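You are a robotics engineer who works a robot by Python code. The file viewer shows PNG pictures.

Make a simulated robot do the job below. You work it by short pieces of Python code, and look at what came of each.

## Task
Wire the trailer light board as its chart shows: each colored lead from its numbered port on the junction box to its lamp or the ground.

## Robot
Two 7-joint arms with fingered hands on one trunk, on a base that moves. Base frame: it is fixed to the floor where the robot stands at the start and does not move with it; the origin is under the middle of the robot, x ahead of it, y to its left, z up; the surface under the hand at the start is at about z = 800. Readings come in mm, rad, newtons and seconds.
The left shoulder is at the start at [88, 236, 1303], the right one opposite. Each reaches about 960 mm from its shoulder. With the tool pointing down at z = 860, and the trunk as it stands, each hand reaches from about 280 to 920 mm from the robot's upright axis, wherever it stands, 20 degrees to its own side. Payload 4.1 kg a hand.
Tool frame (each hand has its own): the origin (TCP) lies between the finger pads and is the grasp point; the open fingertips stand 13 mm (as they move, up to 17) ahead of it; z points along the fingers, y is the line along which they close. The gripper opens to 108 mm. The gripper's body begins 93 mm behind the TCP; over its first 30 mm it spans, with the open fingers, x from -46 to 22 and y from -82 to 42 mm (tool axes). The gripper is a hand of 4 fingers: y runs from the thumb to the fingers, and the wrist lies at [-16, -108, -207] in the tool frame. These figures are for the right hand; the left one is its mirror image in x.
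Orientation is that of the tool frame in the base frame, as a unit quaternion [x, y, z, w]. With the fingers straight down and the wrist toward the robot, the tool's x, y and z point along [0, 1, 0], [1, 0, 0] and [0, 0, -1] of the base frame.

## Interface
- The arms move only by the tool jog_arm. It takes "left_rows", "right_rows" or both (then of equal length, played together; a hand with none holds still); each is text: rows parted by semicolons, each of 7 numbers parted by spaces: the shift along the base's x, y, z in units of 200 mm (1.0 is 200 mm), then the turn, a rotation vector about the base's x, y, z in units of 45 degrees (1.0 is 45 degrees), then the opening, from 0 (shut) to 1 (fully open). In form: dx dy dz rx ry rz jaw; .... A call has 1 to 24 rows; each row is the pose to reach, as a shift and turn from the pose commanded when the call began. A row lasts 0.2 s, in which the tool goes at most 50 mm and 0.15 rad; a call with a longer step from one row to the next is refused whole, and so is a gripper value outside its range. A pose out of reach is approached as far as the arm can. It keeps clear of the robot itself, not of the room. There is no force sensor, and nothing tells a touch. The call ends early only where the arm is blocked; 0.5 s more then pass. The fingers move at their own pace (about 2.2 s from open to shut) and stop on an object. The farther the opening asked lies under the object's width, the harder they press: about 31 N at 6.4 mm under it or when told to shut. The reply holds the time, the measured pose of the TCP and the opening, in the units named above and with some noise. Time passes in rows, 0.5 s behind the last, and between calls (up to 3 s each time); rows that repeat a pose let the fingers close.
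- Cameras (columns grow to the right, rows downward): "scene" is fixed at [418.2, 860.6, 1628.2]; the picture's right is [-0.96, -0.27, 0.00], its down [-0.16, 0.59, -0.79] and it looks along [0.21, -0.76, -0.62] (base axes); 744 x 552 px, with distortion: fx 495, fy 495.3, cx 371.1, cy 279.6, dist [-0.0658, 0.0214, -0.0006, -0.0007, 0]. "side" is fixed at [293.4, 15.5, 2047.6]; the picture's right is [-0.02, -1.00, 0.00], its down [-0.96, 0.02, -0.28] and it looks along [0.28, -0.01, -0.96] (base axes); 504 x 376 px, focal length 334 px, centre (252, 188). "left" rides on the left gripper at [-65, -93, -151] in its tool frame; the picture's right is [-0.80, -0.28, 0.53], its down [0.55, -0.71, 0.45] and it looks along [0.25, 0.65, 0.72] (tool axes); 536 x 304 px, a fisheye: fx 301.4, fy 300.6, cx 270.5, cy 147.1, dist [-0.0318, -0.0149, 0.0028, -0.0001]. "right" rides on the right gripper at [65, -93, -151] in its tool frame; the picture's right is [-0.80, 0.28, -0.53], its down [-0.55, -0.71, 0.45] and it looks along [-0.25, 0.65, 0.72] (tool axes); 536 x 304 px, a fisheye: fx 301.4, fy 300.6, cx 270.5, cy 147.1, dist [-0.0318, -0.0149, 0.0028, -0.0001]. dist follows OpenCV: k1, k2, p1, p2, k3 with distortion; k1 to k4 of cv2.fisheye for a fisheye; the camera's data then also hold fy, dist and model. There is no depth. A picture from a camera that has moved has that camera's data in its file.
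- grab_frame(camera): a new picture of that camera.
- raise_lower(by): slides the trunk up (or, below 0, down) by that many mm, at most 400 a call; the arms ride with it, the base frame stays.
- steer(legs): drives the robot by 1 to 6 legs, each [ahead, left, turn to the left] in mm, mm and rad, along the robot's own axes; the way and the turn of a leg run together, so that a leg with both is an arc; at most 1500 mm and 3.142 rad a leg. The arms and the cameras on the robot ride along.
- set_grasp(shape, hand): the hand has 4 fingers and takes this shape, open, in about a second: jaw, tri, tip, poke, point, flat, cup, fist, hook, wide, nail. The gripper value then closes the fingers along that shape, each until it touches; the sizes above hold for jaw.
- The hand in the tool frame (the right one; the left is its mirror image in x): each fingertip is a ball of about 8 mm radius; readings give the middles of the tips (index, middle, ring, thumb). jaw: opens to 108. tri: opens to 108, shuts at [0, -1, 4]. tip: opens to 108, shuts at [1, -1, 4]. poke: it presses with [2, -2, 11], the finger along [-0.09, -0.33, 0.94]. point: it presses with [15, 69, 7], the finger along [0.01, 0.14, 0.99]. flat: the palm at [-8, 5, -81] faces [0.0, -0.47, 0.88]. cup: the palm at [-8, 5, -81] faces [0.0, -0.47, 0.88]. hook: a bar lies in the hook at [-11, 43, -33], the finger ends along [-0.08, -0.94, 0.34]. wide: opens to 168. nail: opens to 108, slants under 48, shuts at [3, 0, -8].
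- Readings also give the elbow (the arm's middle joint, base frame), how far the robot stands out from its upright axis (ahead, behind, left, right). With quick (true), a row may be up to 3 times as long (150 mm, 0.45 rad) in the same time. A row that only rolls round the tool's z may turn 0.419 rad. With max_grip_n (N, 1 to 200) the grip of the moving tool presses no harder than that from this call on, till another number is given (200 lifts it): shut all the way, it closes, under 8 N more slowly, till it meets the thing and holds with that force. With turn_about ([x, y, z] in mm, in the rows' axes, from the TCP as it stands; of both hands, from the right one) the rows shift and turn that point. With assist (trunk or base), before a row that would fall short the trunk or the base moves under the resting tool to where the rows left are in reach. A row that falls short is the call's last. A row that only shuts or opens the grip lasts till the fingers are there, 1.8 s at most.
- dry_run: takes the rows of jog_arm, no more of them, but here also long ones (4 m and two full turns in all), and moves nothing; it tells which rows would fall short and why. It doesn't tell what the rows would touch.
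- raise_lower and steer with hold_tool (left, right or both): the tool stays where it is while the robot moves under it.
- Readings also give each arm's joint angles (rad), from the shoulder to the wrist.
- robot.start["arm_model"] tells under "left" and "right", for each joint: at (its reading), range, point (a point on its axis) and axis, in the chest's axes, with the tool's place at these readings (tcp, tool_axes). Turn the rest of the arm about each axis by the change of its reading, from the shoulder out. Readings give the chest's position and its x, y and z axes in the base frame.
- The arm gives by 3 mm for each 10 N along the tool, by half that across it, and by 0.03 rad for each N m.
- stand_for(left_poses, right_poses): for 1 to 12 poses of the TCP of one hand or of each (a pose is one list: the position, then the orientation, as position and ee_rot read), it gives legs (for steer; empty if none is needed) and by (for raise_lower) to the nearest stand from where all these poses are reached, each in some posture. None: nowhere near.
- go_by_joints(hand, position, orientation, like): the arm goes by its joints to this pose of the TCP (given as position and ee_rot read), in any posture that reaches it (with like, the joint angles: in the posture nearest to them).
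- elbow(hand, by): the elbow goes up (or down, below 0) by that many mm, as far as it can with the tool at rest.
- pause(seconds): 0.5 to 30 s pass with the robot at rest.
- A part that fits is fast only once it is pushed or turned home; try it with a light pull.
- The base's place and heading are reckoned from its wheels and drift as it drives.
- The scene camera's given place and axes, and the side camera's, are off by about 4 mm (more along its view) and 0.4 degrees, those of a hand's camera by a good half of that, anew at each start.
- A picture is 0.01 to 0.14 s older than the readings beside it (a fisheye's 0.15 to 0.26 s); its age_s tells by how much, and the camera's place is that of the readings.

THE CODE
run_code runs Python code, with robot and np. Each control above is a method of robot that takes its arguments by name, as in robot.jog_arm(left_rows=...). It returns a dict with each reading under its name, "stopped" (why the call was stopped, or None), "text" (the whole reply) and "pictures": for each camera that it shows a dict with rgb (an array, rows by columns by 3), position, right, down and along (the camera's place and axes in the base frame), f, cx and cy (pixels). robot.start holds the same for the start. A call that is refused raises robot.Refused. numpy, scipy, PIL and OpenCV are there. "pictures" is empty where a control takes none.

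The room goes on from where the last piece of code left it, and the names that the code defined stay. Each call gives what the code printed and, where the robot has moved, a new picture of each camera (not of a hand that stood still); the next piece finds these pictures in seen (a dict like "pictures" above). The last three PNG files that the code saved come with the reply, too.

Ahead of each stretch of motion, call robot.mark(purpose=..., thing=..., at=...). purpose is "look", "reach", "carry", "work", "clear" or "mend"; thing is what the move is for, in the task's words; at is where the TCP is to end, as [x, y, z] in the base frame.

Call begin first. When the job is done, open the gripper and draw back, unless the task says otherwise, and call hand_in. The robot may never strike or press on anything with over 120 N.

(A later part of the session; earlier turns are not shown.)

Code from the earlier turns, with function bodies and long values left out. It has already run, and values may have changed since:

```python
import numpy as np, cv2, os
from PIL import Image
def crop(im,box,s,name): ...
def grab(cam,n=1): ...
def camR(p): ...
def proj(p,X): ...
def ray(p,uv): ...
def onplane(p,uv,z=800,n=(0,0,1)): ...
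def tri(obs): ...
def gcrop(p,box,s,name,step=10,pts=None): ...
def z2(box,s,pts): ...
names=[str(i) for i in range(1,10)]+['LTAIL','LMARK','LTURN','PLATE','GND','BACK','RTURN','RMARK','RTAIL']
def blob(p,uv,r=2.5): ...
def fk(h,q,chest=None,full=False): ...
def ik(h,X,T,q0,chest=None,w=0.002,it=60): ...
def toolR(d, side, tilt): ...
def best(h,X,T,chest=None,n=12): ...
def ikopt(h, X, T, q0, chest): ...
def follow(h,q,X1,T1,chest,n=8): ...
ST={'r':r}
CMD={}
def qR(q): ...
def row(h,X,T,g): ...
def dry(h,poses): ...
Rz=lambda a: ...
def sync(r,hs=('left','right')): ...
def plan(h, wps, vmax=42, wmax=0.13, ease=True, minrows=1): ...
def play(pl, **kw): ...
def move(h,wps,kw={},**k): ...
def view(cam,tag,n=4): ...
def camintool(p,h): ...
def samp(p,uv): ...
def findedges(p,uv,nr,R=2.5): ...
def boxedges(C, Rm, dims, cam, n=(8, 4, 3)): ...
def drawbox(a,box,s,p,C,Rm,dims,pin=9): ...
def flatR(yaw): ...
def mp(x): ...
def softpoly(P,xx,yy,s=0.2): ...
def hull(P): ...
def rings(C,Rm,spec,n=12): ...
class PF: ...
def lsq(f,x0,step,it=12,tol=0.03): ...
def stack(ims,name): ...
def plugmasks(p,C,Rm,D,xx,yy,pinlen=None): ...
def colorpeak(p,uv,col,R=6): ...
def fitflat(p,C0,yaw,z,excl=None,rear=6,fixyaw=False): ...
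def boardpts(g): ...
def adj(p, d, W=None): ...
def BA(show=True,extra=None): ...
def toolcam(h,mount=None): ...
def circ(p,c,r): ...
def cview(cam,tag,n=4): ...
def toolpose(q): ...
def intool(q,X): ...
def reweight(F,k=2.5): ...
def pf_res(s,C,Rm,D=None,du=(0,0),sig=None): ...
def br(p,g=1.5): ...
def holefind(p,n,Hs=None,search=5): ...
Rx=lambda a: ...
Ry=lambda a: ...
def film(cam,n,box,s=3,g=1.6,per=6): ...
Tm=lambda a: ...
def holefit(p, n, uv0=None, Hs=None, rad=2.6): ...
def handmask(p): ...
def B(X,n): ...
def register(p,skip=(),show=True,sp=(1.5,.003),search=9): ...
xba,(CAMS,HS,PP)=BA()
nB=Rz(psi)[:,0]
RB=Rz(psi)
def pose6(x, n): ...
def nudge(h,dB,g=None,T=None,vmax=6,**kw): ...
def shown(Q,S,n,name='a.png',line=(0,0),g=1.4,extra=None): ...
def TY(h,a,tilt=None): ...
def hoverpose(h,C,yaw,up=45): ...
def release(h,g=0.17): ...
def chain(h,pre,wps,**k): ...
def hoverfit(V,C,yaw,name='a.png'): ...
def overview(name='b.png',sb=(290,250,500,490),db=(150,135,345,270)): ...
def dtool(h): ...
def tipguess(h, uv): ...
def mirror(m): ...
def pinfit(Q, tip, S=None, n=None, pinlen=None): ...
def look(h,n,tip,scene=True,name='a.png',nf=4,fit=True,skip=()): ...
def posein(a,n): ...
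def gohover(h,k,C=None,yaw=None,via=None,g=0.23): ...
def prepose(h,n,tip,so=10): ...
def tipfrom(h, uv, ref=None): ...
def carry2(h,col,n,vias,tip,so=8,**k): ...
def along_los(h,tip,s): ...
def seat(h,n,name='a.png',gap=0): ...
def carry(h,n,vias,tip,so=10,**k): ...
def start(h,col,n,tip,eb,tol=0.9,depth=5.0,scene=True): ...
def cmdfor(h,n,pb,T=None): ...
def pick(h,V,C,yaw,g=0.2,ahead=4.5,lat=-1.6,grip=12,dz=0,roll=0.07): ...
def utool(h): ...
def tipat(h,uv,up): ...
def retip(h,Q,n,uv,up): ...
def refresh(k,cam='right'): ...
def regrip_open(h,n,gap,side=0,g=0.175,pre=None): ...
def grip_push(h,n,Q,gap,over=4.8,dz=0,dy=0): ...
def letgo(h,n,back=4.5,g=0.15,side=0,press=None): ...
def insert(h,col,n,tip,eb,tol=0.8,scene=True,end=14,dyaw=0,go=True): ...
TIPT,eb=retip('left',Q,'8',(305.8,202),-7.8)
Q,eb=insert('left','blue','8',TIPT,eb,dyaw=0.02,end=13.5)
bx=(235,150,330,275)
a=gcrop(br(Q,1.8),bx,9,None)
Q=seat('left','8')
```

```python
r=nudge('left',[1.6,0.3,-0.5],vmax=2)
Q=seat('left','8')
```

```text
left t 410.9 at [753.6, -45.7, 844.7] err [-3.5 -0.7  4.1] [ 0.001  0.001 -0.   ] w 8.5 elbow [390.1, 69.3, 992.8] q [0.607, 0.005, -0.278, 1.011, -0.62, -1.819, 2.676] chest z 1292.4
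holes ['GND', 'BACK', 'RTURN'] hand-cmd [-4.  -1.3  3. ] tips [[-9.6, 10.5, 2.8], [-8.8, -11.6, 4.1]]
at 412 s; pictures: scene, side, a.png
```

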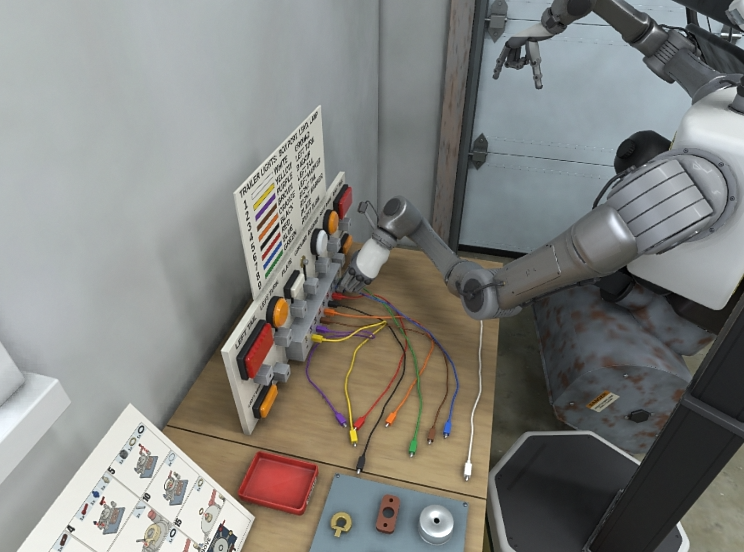

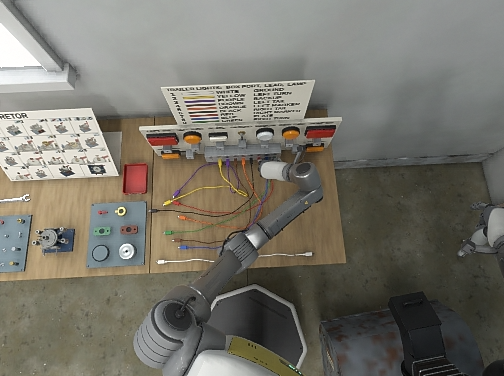

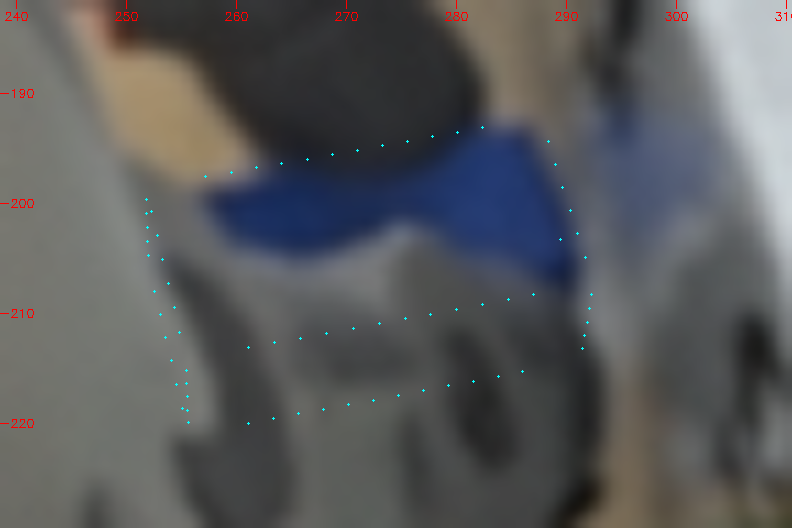

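```python
robot.mark(purpose="clear",thing="blue lead's plug in port 8",at=[722,-58,888])
Qa=letgo('left','8',back=5.3,g=0.145,side=0.0)
k=('white','R')
VH,Cg,yg=gohover('left',k,refresh(k,'scene') if False else PP[k])
```

```text
left t 414.5 at [724.7, -61.6, 889.5] err [-0.5 -1.7  2.6] [-0.002 -0.004  0.003] w 26.4 elbow [376.1, 63.1, 988.8] q [0.592, -0.017, -0.305, 1.176, -0.654, -1.967, 2.609] chest z 1293.3
['1', 'LMARK', 'PLATE', 'GND', 'BACK', 'RTURN']
left t 418.8 at [374.3, -166.6, 850.6] err [ 1.4  0.7 -0.9] [-0.001 -0.004  0.002] w 25.6 elbow [248.6, 286.4, 922.8] q [0.014, 0.323, -1.131, 2.1, -0.593, -1.36, 1.909] chest z 1293.0
plug [ 394.7 -189.7  806.2] yaw -1.539 rms 2.85 hand-cmd [ 1.9 -2.1 -1.4]
at 420 s; pictures: scene, left, side, c.png, a.png
```

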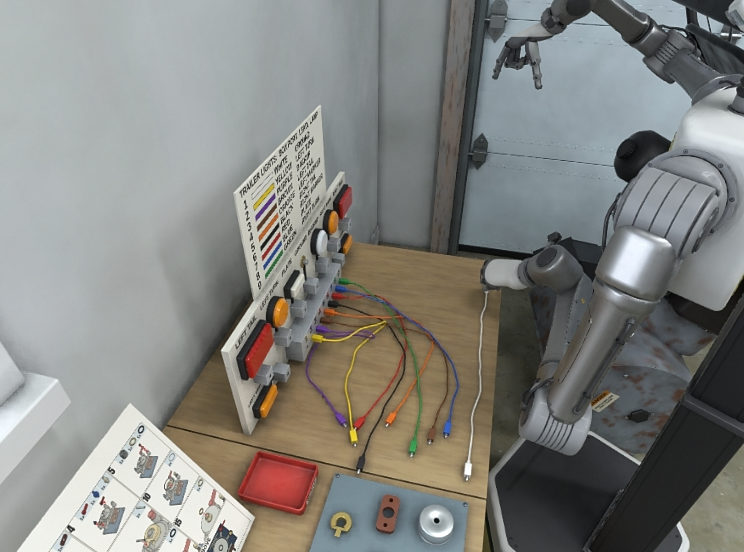

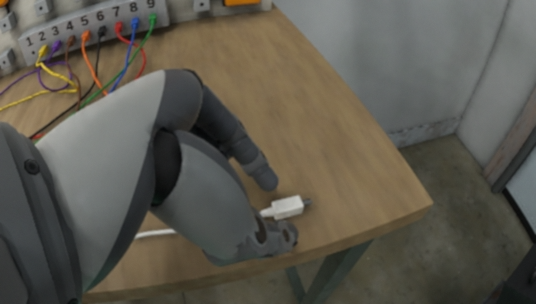

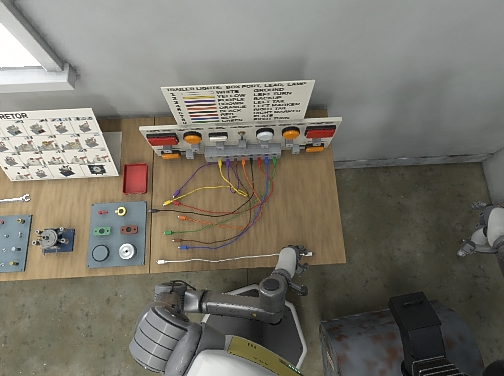

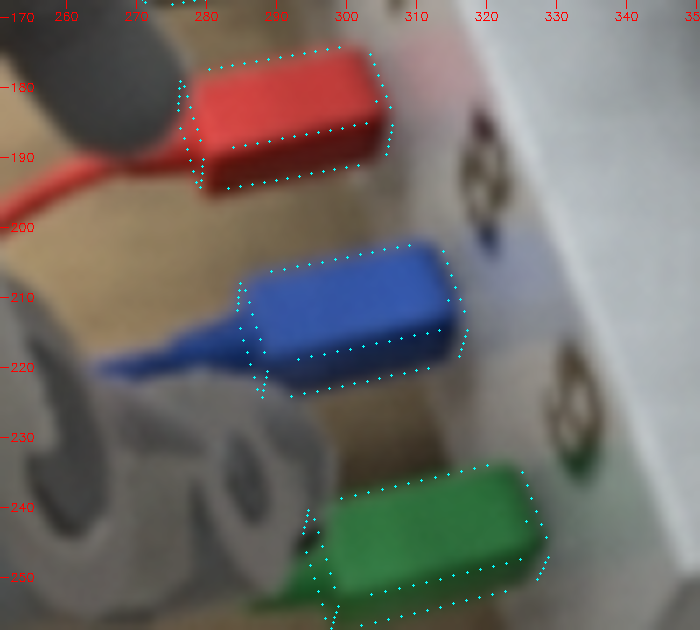

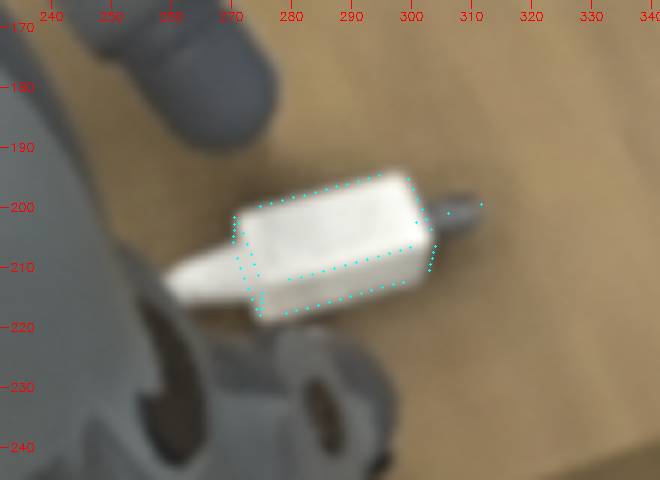

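```python
VG=pick('left',VH,Cg,yg,ahead=5.5,dz=0.3)
```

```text
left t 425.1 at [395.1, -183.5, 812.5] err [-0.5 -0.4  1.5] [0.005 0.004 0.005] w 10.5 elbow [258.7, 270.6, 922.3] q [0.049, 0.298, -1.082, 1.976, -0.503, -1.304, 1.974] chest z 1293.2
[[-2.1, 12.4, 3.7], [8.3, -4.0, -60.6], [27.3, -6.3, -69.4], [-1.5, -10.8, 4.0]] hand z 812.6
at 426 s; pictures: scene, left, side, a.png
```

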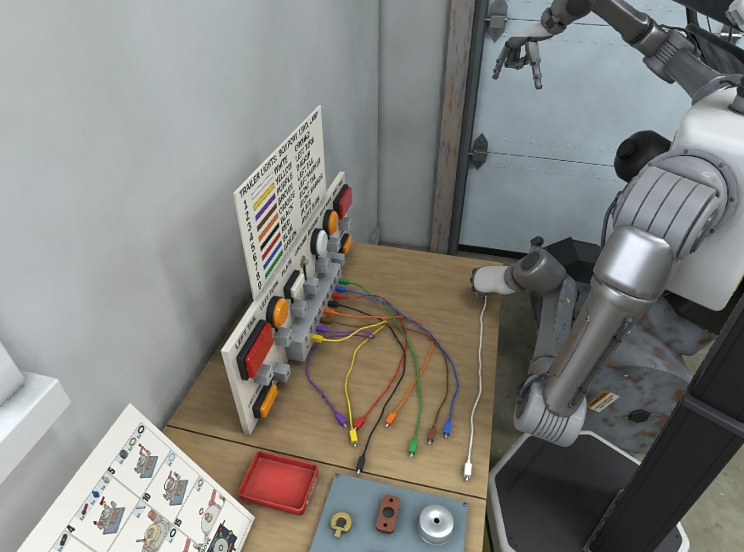

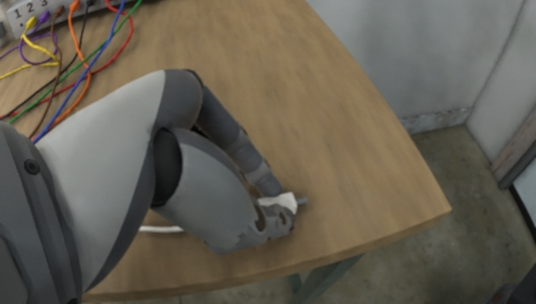

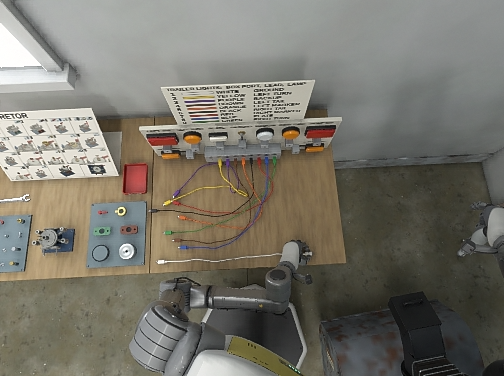

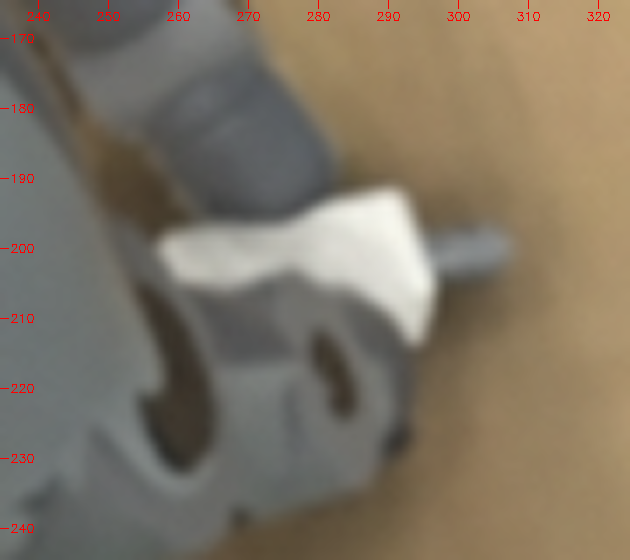

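```python
TIPT=tipat('left',(307.8,199.7),-7.6)
Q,_,eb=carry2('left','white','1',[((420,-150,895),-1.3),((505,-80,955),-0.9),((605,45,955),-0.4),((680,150,890),0.03)],TIPT,so=6)
```

```text
22 every row is in reach
left t 431.5 at [727.3, 163.4, 845.2] err [-0.3  0.4  1.5] [-0.002  0.001  0.004] w 11.0 elbow [329.2, 227.6, 935.1] q [0.213, 0.23, -0.159, 1.571, -0.606, -1.789, 2.405] chest z 1293.2
holes ['1', 'LMARK', 'LTURN', 'PLATE'] d [-1.3 -0.5  1.1] hand-cmd [0.1 0.6 0.6] [0. 2. 3.] rigid tip [-6.13  1.14 -1.23]
at 434 s; pictures: scene, left, side, a.png
```

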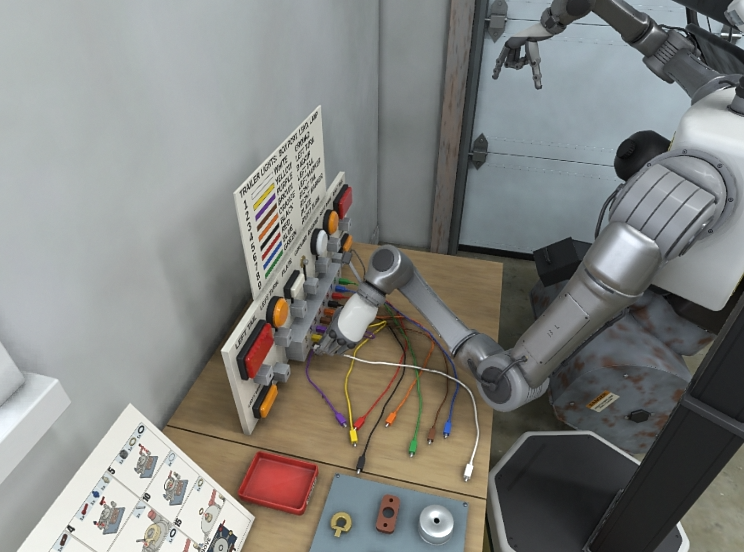

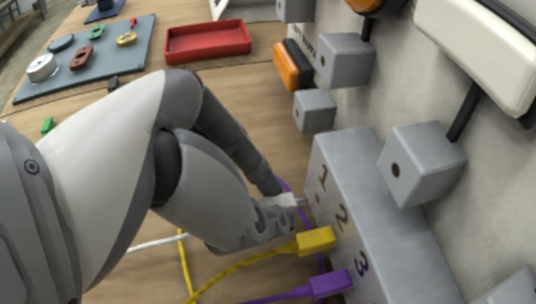

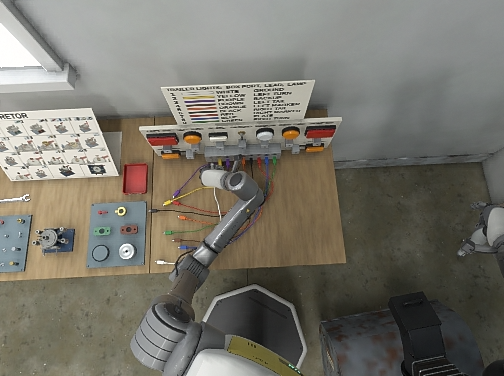

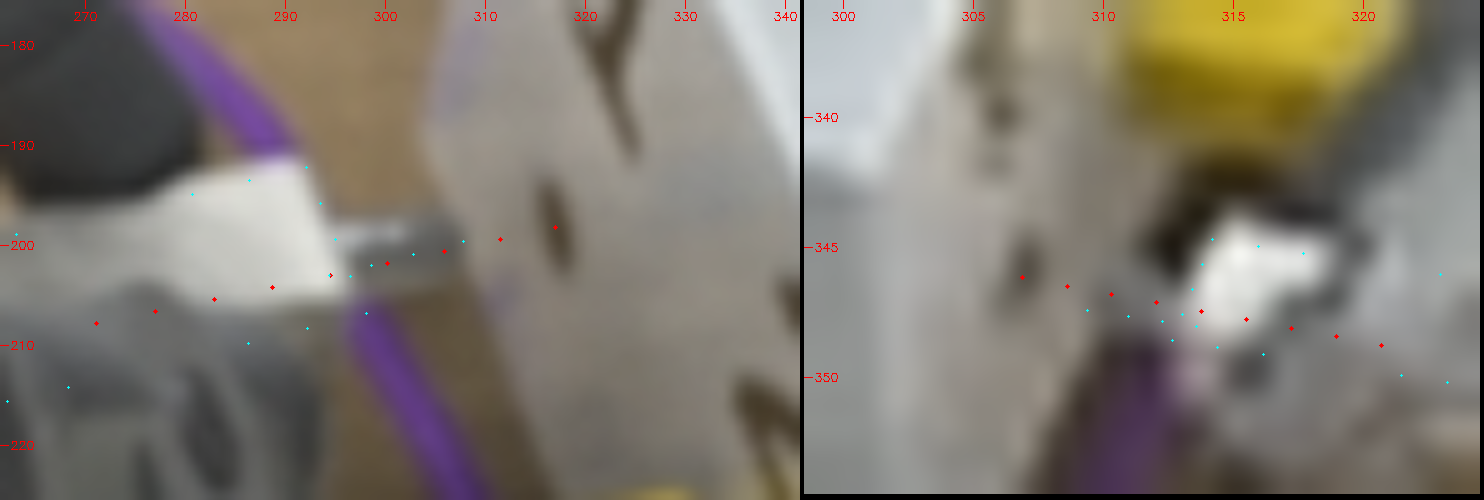

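```python
TIPT,eb=retip('left',Q,'1',(308,200),-7.1)
Q,eb=insert('left','white','1',TIPT,eb,dyaw=0.015,end=13.8)
```

```text
tip [-17.2  -0.5  20.7] [-6.23  0.58 -0.73]
left t 435.0 at [731.1, 162.7, 846.0] err [-1.3  0.4  1.9] [ 0.002  0.001 -0.003] w 11.5 elbow [330.9, 222.7, 936.7] q [0.229, 0.237, -0.164, 1.553, -0.597, -1.798, 2.419] chest z 1293.6
holes ['LMARK', 'LTURN', 'PLATE'] d [0.3 0.7 1. ] hand-cmd [-0.3  0.2  1.1] [ 2.  1. -3.] rigid tip [-1.85 -0.43  0.2 ]
left t 439.2 at [745.5, 163.2, 842.6] err [-2.5  1.4  1.5] [ 0.003  0.003 -0.001] w 9.1 elbow [341.3, 220.6, 942.5] q [0.257, 0.246, -0.154, 1.499, -0.581, -1.772, 2.424] chest z 1293.8
[[-1.0, 12.3, 3.6], [8.5, -3.1, -64.3], [27.4, -3.5, -71.0], [-0.9, -10.0, 2.7]]
holes ['LMARK', 'LTURN', 'PLATE'] hand-cmd [-1.7  1.8  1.2] tips [[-11.4, 11.8, 2.0], [-10.8, -10.4, 2.6]]
at 440 s; pictures: scene, left, side, b.png, a.png
```

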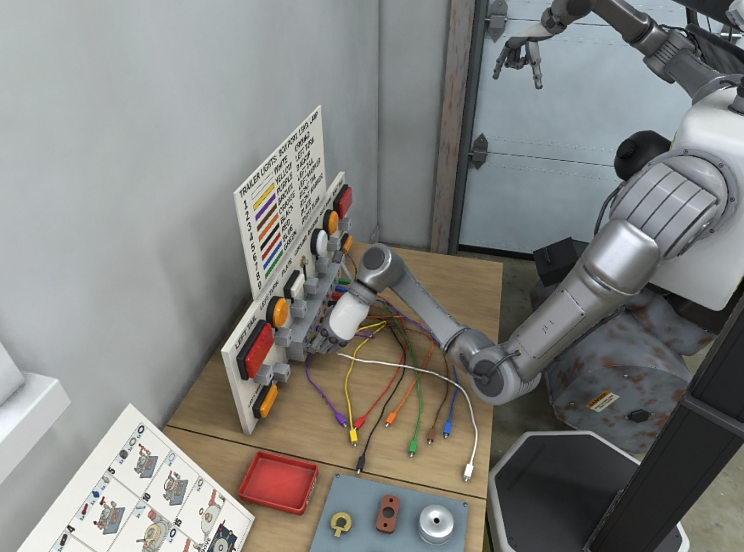

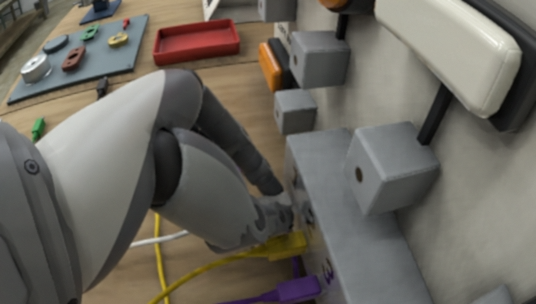

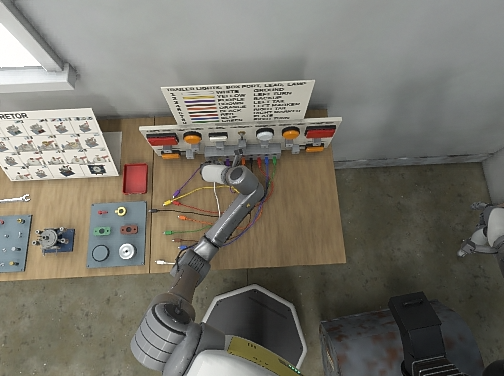

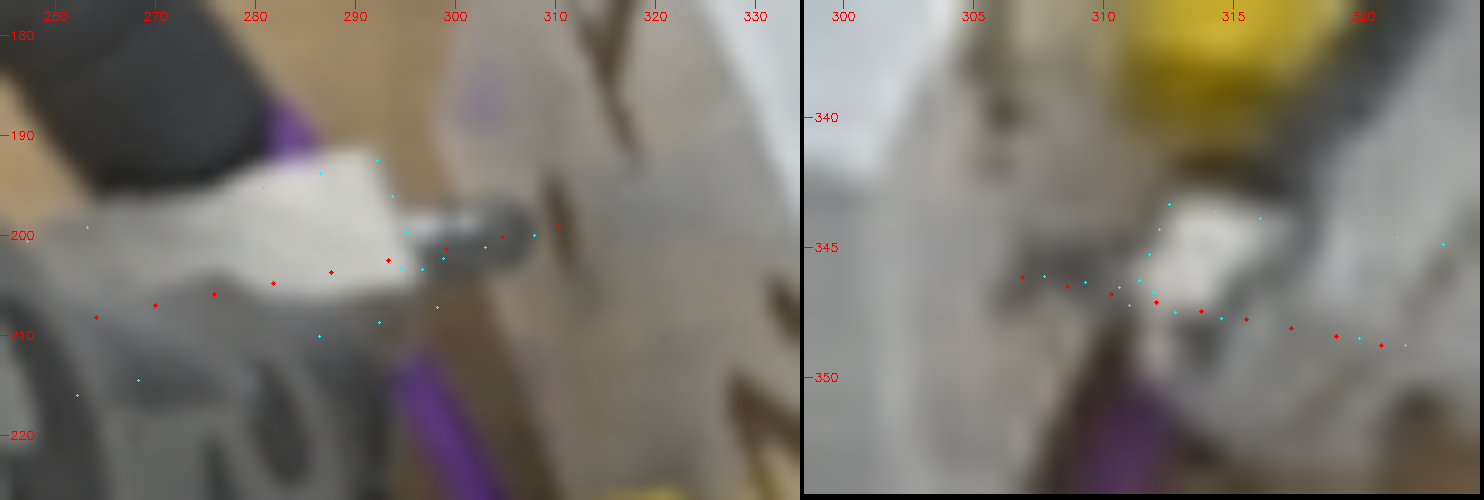

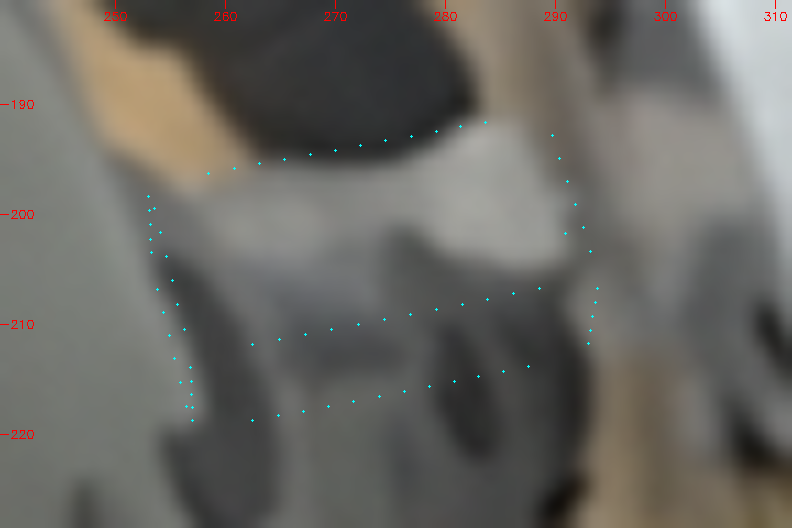

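```python
r=nudge('left',[2.6,0.8,-0.3],vmax=2.6)
Q=seat('left','1')
```

```text
left t 442.9 at [747.6, 164.2, 842.9] err [-3.   1.5  2.1] [ 0.003  0.003 -0.001] w 9.3 elbow [346.6, 218.5, 942.7] q [0.26, 0.246, -0.152, 1.492, -0.579, -1.768, 2.424] chest z 1293.4
holes ['LMARK', 'LTURN', 'PLATE'] hand-cmd [-2.9  1.1  1.4] tips [[-10.0, 12.0, 2.0], [-9.4, -10.4, 2.5]]
at 444 s; pictures: scene, side, a.png
```

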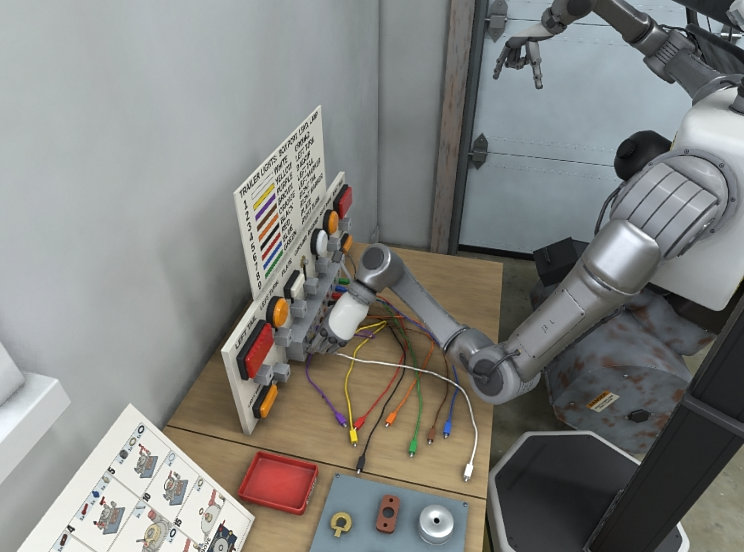

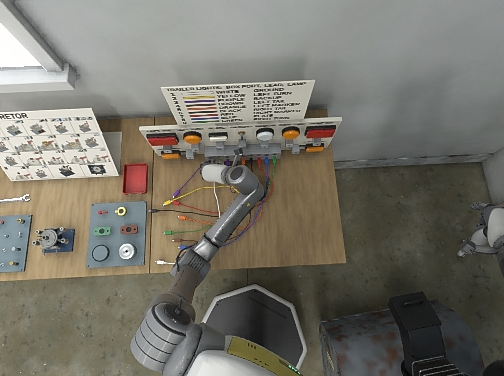

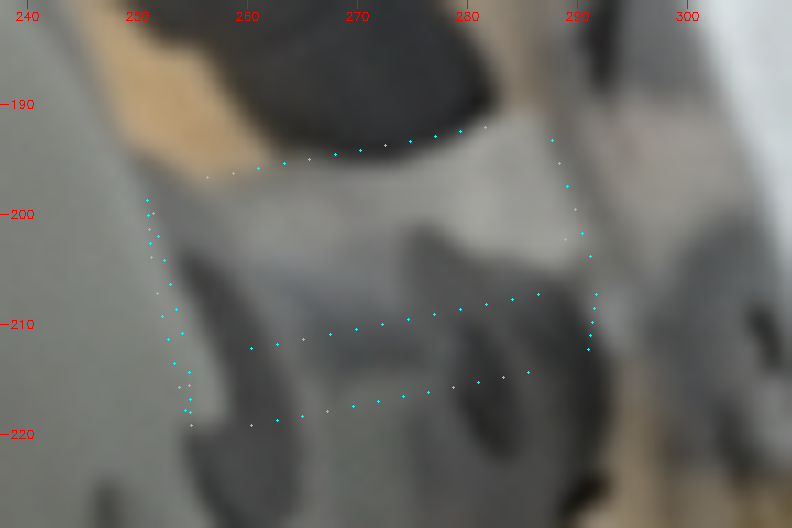

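```python
robot.mark(purpose="clear",thing="white lead's plug in port 1",at=[720,150,888])
Qa=letgo('left','1',back=4.3,g=0.16,side=0.8)
sc,sd=overview(sb=(290,270,500,500),db=(135,135,300,270))
poses=[]
for nm,X,a in [('white',(380,350,812),1.5),('blue',(431,271,812),1.6),('black',(565,385,812),1.6),('purple',(640,295,812),2.3),('yellow',(595,335,812),2.0)]+[(n,HS[n]+[-16,0,7],0) for n in names[9:]]: poses.append((nm,np.array(X,float),a))
for bx_,by,hd,dz in [(10,200,.5,0),(10,200,.5,70),(10,240,.45,60)]:
    ch=(np.array([bx_,by,1293+dz]),Rz(hd));q=np.array(ST['r']['right_joint angles']);print(bx_,by,hd,dz)
    for nm,X,a in poses:
        o=best('right',X,TY('right',a),ch,16);o=[(round(float(m),2),round(float(fk('right',q,ch,True)[2][3][2])),q.round(1).tolist()) for m,q in o]
        print(' ',nm,[t for t in o if t[2][5]>0][:1],[t for t in o if t[2][5]<0][:1])
```

```text
left t 446.5 at [719.3, 148.4, 888.9] err [-0.4 -0.2  1.8] [-0.001  0.003  0.004] w 26.3 elbow [338.4, 212.1, 938.0] q [0.255, 0.213, -0.155, 1.656, -0.639, -1.906, 2.335] chest z 1292.2
['LTAIL', 'LMARK', 'LTURN', 'PLATE']
10 200 0.5 0
  white [(0.1, 1232, [1.5, 0.0, -2.4, 2.1, -2.8, 1.6, 0.6])] [(0.46, 927, [-0.3, 0.2, -0.8, 2.0, -0.7, -1.0, 1.6])]
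  blue [(0.08, 942, [-0.5, -0.1, 0.1, 2.2, -2.8, 0.9, -2.8])] [(0.34, 942, [-0.4, 0.3, -0.6, 2.2, -0.3, -0.9, 1.3])]
  black [] [(0.31, 913, [-0.0, -0.1, -0.3, 1.8, -0.2, -1.0, 0.9])]
  purple [(0.63, 1253, [1.2, 1.0, -1.9, 1.7, 2.2, 0.2, 0.1])] [(0.03, 1246, [1.2, 1.0, -1.8, 1.4, -2.8, -0.1, -1.2])]
  yellow [(0.57, 1060, [0.4, 0.9, -0.8, 1.6, -2.3, 0.5, -2.2])] [(0.7, 1052, [0.4, 0.9, -1.0, 1.8, 0.2, -0.5, 1.6])]
  LTAIL [(0.36, 1265, [1.4, 0.5, -1.8, 1.0, -2.0, 1.7, 0.1])] [(0.04, 1161, [1.1, 0.5, -1.4, 1.4, 0.8, -2.0, -2.9])]
  LMARK [(0.22, 1154, [1.0, 0.6, -1.3, 1.2, -2.6, 1.8, -0.1])] [(0.25, 980, [0.5, -0.2, 0.1, 1.1, -1.0, -1.6, 2.4])]
  LTURN [(0.04, 999, [0.6, -0.4, 0.6, 1.7, 1.9, 1.5, -1.4])] [(0.28, 1259, [1.3, 0.8, -1.8, 1.7, 1.0, -1.7, -2.7])]
  PLATE [(0.22, 960, [0.4, -0.2, 0.5, 1.9, 2.1, 1.5, -1.5])] []
  GND [(0.54, 1334, [1.4, 1.1, -2.0, 1.6, -2.1, 1.4, 0.2])] [(0.2, 967, [0.5, -0.2, 0.6, 1.6, -1.1, -1.4, 1.8])]
  BACK [(0.51, 1305, [1.1, 1.3, -1.7, 1.7, -2.3, 1.5, 0.0])] [(0.48, 939, [0.3, 0.1, 0.4, 1.7, -0.8, -1.5, 1.8])]
  RTURN [(0.27, 936, [0.3, 0.1, 0.8, 1.9, 2.6, 1.4, -1.8])] [(0.48, 942, [0.2, 0.3, 0.4, 1.7, -0.5, -1.5, 1.9])]
  RMARK [(0.19, 1202, [0.3, 1.3, -0.8, 1.6, -2.7, 1.4, -0.3])] [(0.64, 942, [0.1, 0.4, 0.3, 1.5, -0.5, -1.4, 2.0])]
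  RTAIL [(0.37, 1291, [0.4, 1.6, -0.9, 1.6, -2.5, 1.2, -0.3])] [(0.58, 954, [0.4, 0.2, 0.9, 1.6, -0.6, -1.2, 1.4])]
10 200 0.5 70
  white [] [(0.68, 997, [-0.2, 0.3, -1.0, 1.8, -0.7, -1.0, 2.0])]
  blue [(0.04, 1150, [0.6, 0.9, -1.5, 2.1, 2.8, 1.2, -0.6])] [(0.49, 1008, [-0.5, 0.1, -0.4, 2.0, -0.2, -0.7, 1.1])]
  black [] [(0.03, 1177, [0.9, 0.7, -1.9, 1.6, -0.3, -0.9, 3.0])]
  purple [(0.41, 1008, [0.3, 0.0, 0.6, 1.1, -2.4, 1.3, 2.4])] [(1.0, 1177, [0.6, 0.9, -1.3, 1.5, 1.3, -0.2, 0.6])]
  yellow [(0.61, 1118, [0.4, 0.8, -0.9, 1.4, -2.2, 0.3, -2.3])] [(0.91, 1081, [0.3, 0.7, -1.0, 1.6, 0.2, -0.4, 1.5])]
  LTAIL [(0.34, 1320, [1.5, 0.3, -2.2, 0.8, -1.7, 1.4, 0.1])] [(0.28, 1270, [1.3, 0.5, -1.9, 1.3, 1.1, -1.6, -2.7])]
  LMARK [(0.03, 1160, [0.9, 0.5, -1.1, 1.0, -2.8, 1.7, -0.2])] [(0.35, 1046, [0.5, -0.0, -0.2, 0.9, -0.8, -1.6, 2.6])]
  LTURN [(0.52, 1316, [1.3, 0.6, -1.9, 1.2, -2.1, 1.5, 0.2])] [(0.38, 1299, [1.3, 0.7, -2.0, 1.6, 1.0, -1.6, -2.6])]
  PLATE [(0.32, 1262, [1.0, 0.9, -1.4, 1.4, -2.5, 1.7, 0.0])] [(0.4, 1015, [0.4, 0.0, 0.1, 1.4, -0.9, -1.6, 2.2])]
  GND [(0.38, 1281, [0.9, 1.1, -1.4, 1.5, -2.5, 1.6, 0.0])] [(0.42, 1336, [1.2, 1.0, -2.1, 1.8, 0.8, -1.4, -2.6])]
  BACK [(0.48, 1337, [1.1, 1.2, -1.8, 1.5, -2.4, 1.4, 0.1])] [(0.51, 1000, [0.2, 0.1, 0.3, 1.5, -0.7, -1.4, 2.0])]
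  RTURN [(0.46, 1360, [1.1, 1.3, -1.9, 1.5, -2.4, 1.2, 0.1])] [(0.65, 1003, [0.1, 0.2, 0.4, 1.5, -0.6, -1.4, 2.0])]
  RMARK [(0.03, 1204, [0.2, 1.2, -0.7, 1.4, -2.8, 1.3, -0.4])] [(0.72, 1006, [0.1, 0.3, 0.3, 1.3, -0.5, -1.2, 2.1])]
  RTAIL [(0.15, 1262, [0.1, 1.3, -0.5, 1.5, -2.7, 1.2, -0.5])] [(0.47, 1128, [0.9, 0.1, 1.8, 1.4, -0.9, -0.6, 0.9])]
10 240 0.45 60
  white [] [(0.58, 1028, [0.1, 0.6, -1.4, 1.9, -0.7, -1.2, 2.4])]
  blue [(0.08, 1014, [-0.5, -0.3, 0.3, 1.9, -2.5, 0.9, 2.9])] [(0.55, 1087, [0.1, 0.9, -1.3, 2.0, -0.7, -0.9, 2.4])]
  black [] [(0.65, 979, [0.0, 0.2, -0.6, 1.7, -0.2, -0.8, 1.4])]
  purple [(0.96, 1167, [0.6, 0.9, -1.4, 1.3, -0.2, 0.2, 2.0])] [(0.97, 1198, [0.7, 1.0, -1.4, 1.5, 1.6, -0.1, 0.3])]
  yellow [(0.7, 1134, [0.5, 0.9, -1.0, 1.4, -2.2, 0.3, -2.3])] [(0.76, 1137, [0.5, 0.9, -1.3, 1.5, -0.3, -0.3, 2.2])]
  LTAIL [(0.51, 1301, [1.4, 0.4, -1.9, 1.0, -2.0, 1.5, 0.1])] [(0.26, 1257, [1.2, 0.5, -1.8, 1.4, 1.0, -1.7, -2.7])]
  LMARK [(0.29, 1192, [1.0, 0.5, -1.4, 1.0, -2.6, 1.6, -0.1])] [(0.39, 1257, [1.2, 0.5, -2.1, 1.4, 1.0, -1.4, -2.6])]
  LTURN [(0.03, 1048, [0.5, -0.4, 0.6, 1.6, 1.9, 1.3, -1.4])] [(0.32, 1023, [0.5, -0.1, 0.0, 1.3, -0.9, -1.6, 2.3])]
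  PLATE [(0.42, 1000, [0.3, 0.0, 0.3, 1.7, 2.3, 1.6, -1.3])] [(0.39, 1005, [0.4, -0.0, 0.1, 1.4, -0.9, -1.5, 2.2])]
  GND [(0.39, 994, [0.2, 0.1, 0.4, 1.8, 2.5, 1.6, -1.4])] [(0.39, 1002, [0.2, 0.3, -0.1, 1.5, -0.6, -1.6, 2.2])]
  BACK [(0.21, 1000, [0.2, 0.3, 0.4, 1.8, 2.7, 1.5, -1.4])] [(0.28, 1014, [0.4, -0.1, 0.7, 1.5, -1.0, -1.1, 1.7])]
  RTURN [(0.4, 1340, [1.0, 1.4, -1.6, 1.5, -2.5, 1.2, -0.0])] [(0.42, 1215, [1.2, 0.0, 2.1, 1.5, -1.1, -0.3, 0.7])]
  RMARK [(0.03, 1197, [0.2, 1.2, -0.6, 1.4, -2.8, 1.2, -0.4])] [(0.7, 998, [0.1, 0.3, 0.4, 1.3, -0.5, -1.1, 2.0])]
  RTAIL [(0.2, 1065, [0.7, 0.1, 1.7, 1.6, 2.7, 0.8, -2.6])] [(0.59, 1012, [0.3, 0.2, 0.9, 1.4, -0.6, -1.1, 1.5])]
at 449 s; pictures: scene, left, side, c.png, b.png
```

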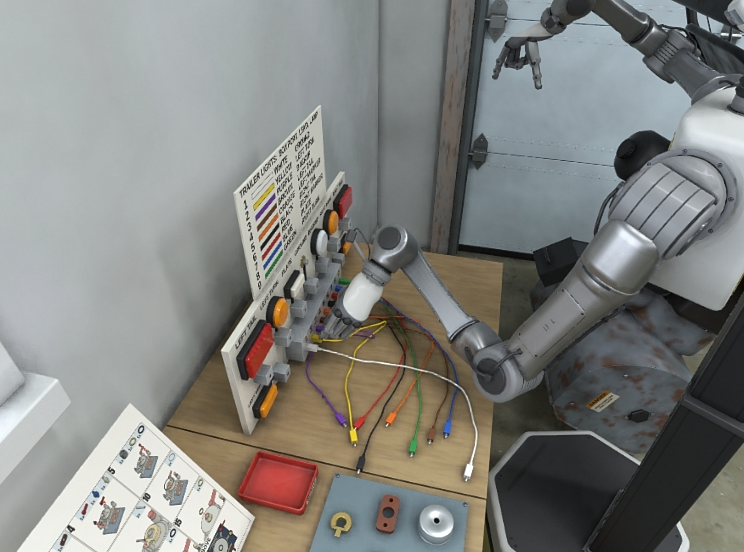

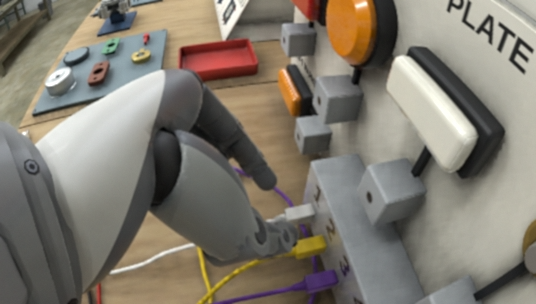

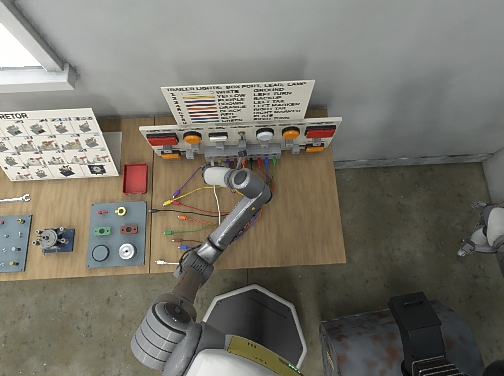

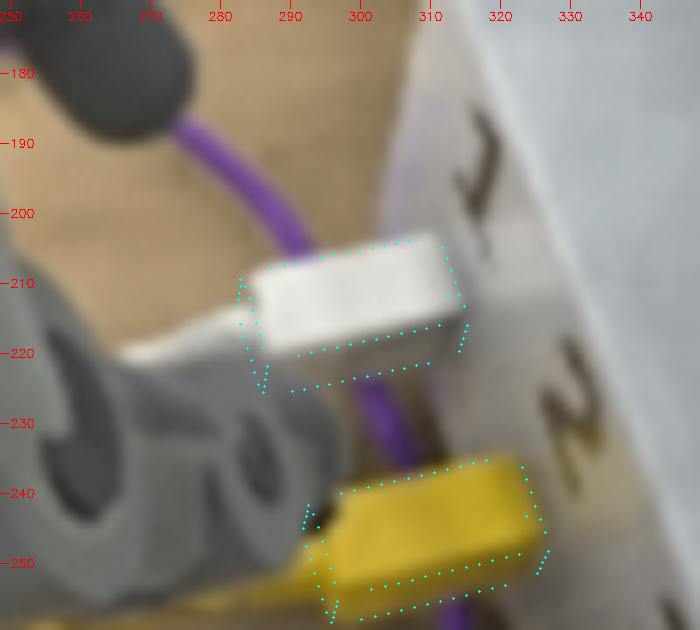

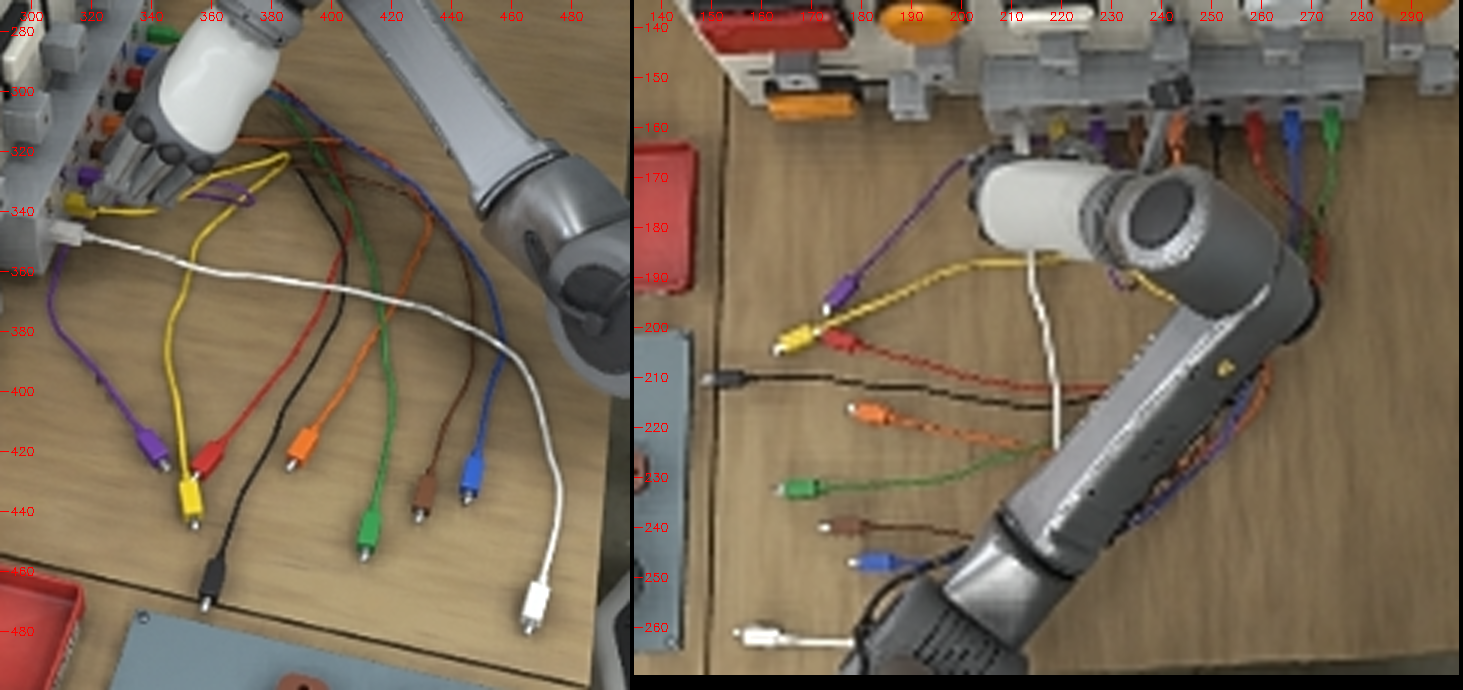

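```python
robot.mark(purpose="clear",thing="junction box",at=[560,110,1060])
Rb=Rz(-0.506);Xr=np.array([10,42,0])+Rb@np.array([470,-290,1200])
plL=plan('left',[((660,135,960),TY('left',-0.4),0.25),((550,120,1060),TY('left',-1.2),0.25)])
plR=plan('right',[(Xr,None,0.25)],minrows=len(plL))
t=robot.dry_run(left_rows=';'.join(row('left',*p) for p in plL));print(t['text'].split('\n')[0])
t=robot.dry_run(right_rows=';'.join(row('right',*p) for p in plR));print(t['text'].split('\n')[0])
r=play({'left':plL,'right':plR})
print(r['stands out'])
```

```text
left hand would fall short: row 9, 10, 11 (row 9: joint 4 at its end (1 is at the shoulder); short by 23.0 mm and 0.122 rad; the last pose is in reach with the trunk moved by -100.0 mm; with assist the robot looks for a place from which the rows are in reach)
every row is in reach
STOPPED stopped in row 7 (right hand): the arm was blocked; the commanded pose is now the measured one
left t 452.6 at [639.3, 133.9, 982.5] err [0. 0. 0.] [0. 0. 0.] w 27.0 elbow [276.4, 281.2, 925.4] q [0.035, 0.274, -0.187, 2.286, -0.501, -1.808, 1.747] chest z 1294.1
right t 452.6 at [350.0, -465.1, 1220.8] err [0. 0. 0.] [0. 0. 0.] w 39.2 elbow [-14.3, -593.6, 1303.0] q [0.99, 1.295, -0.414, 2.059, -1.876, 1.641, -2.286] chest z 1294.1
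[590.0, 289.0, 437.0, 647.0]
at 453 s; pictures: scene, right, left, side
```

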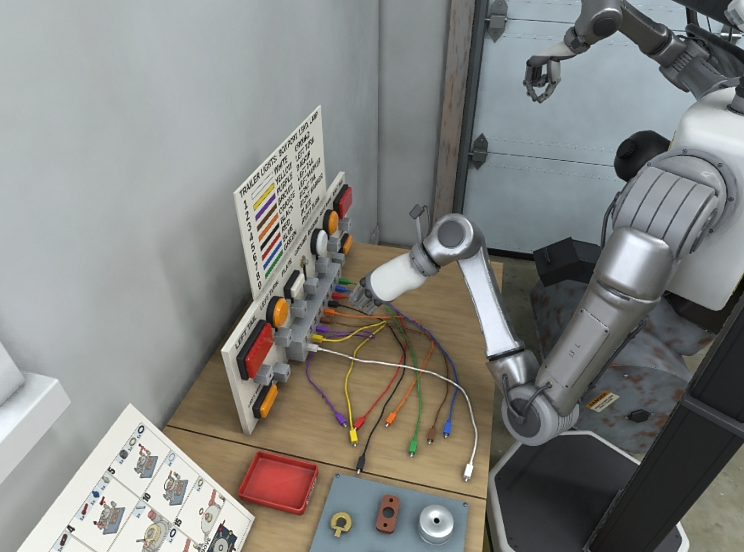

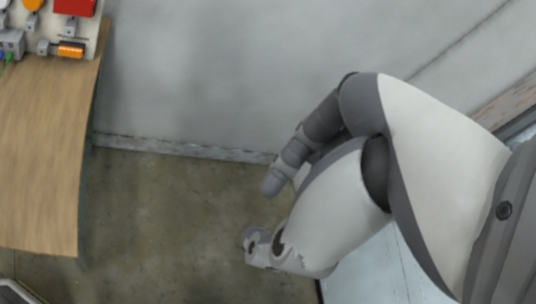

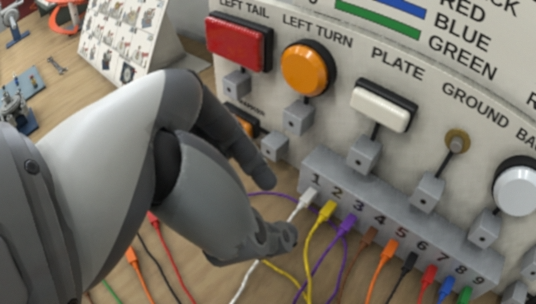

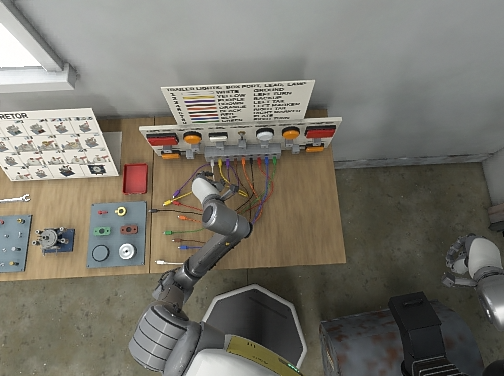

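```python
from PIL import Image
import inspect
for c in ['scene','side']:
    p=robot.grab_frame(camera=c)
    print(p.keys() if isinstance(p,dict) else type(p))
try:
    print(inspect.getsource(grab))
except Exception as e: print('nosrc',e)
sc=grab('scene'); sd=grab('side')
print(type(sc), sc.keys())
Image.fromarray(sc['rgb']).resize((1488,1104),Image.LANCZOS).save('a.png')
Image.fromarray(sd['rgb']).resize((1512,1128),Image.LANCZOS).save('b.png')
print(CMD, ST.keys())
```

```text
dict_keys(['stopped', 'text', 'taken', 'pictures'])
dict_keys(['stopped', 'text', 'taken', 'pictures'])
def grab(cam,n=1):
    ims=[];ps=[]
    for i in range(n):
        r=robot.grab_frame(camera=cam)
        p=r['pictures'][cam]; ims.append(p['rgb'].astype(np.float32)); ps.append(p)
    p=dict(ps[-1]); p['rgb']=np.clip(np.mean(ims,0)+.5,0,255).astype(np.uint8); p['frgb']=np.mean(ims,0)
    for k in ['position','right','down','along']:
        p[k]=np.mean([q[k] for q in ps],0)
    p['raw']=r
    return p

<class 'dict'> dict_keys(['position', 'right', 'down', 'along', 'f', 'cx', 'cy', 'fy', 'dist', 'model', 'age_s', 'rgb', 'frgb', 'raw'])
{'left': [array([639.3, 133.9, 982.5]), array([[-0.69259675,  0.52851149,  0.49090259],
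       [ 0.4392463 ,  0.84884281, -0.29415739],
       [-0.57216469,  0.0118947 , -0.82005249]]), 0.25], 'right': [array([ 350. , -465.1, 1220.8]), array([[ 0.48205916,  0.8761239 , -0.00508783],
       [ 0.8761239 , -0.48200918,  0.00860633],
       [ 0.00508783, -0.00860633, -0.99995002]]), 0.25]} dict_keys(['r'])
at 453 s; pictures: a.png, b.png
```

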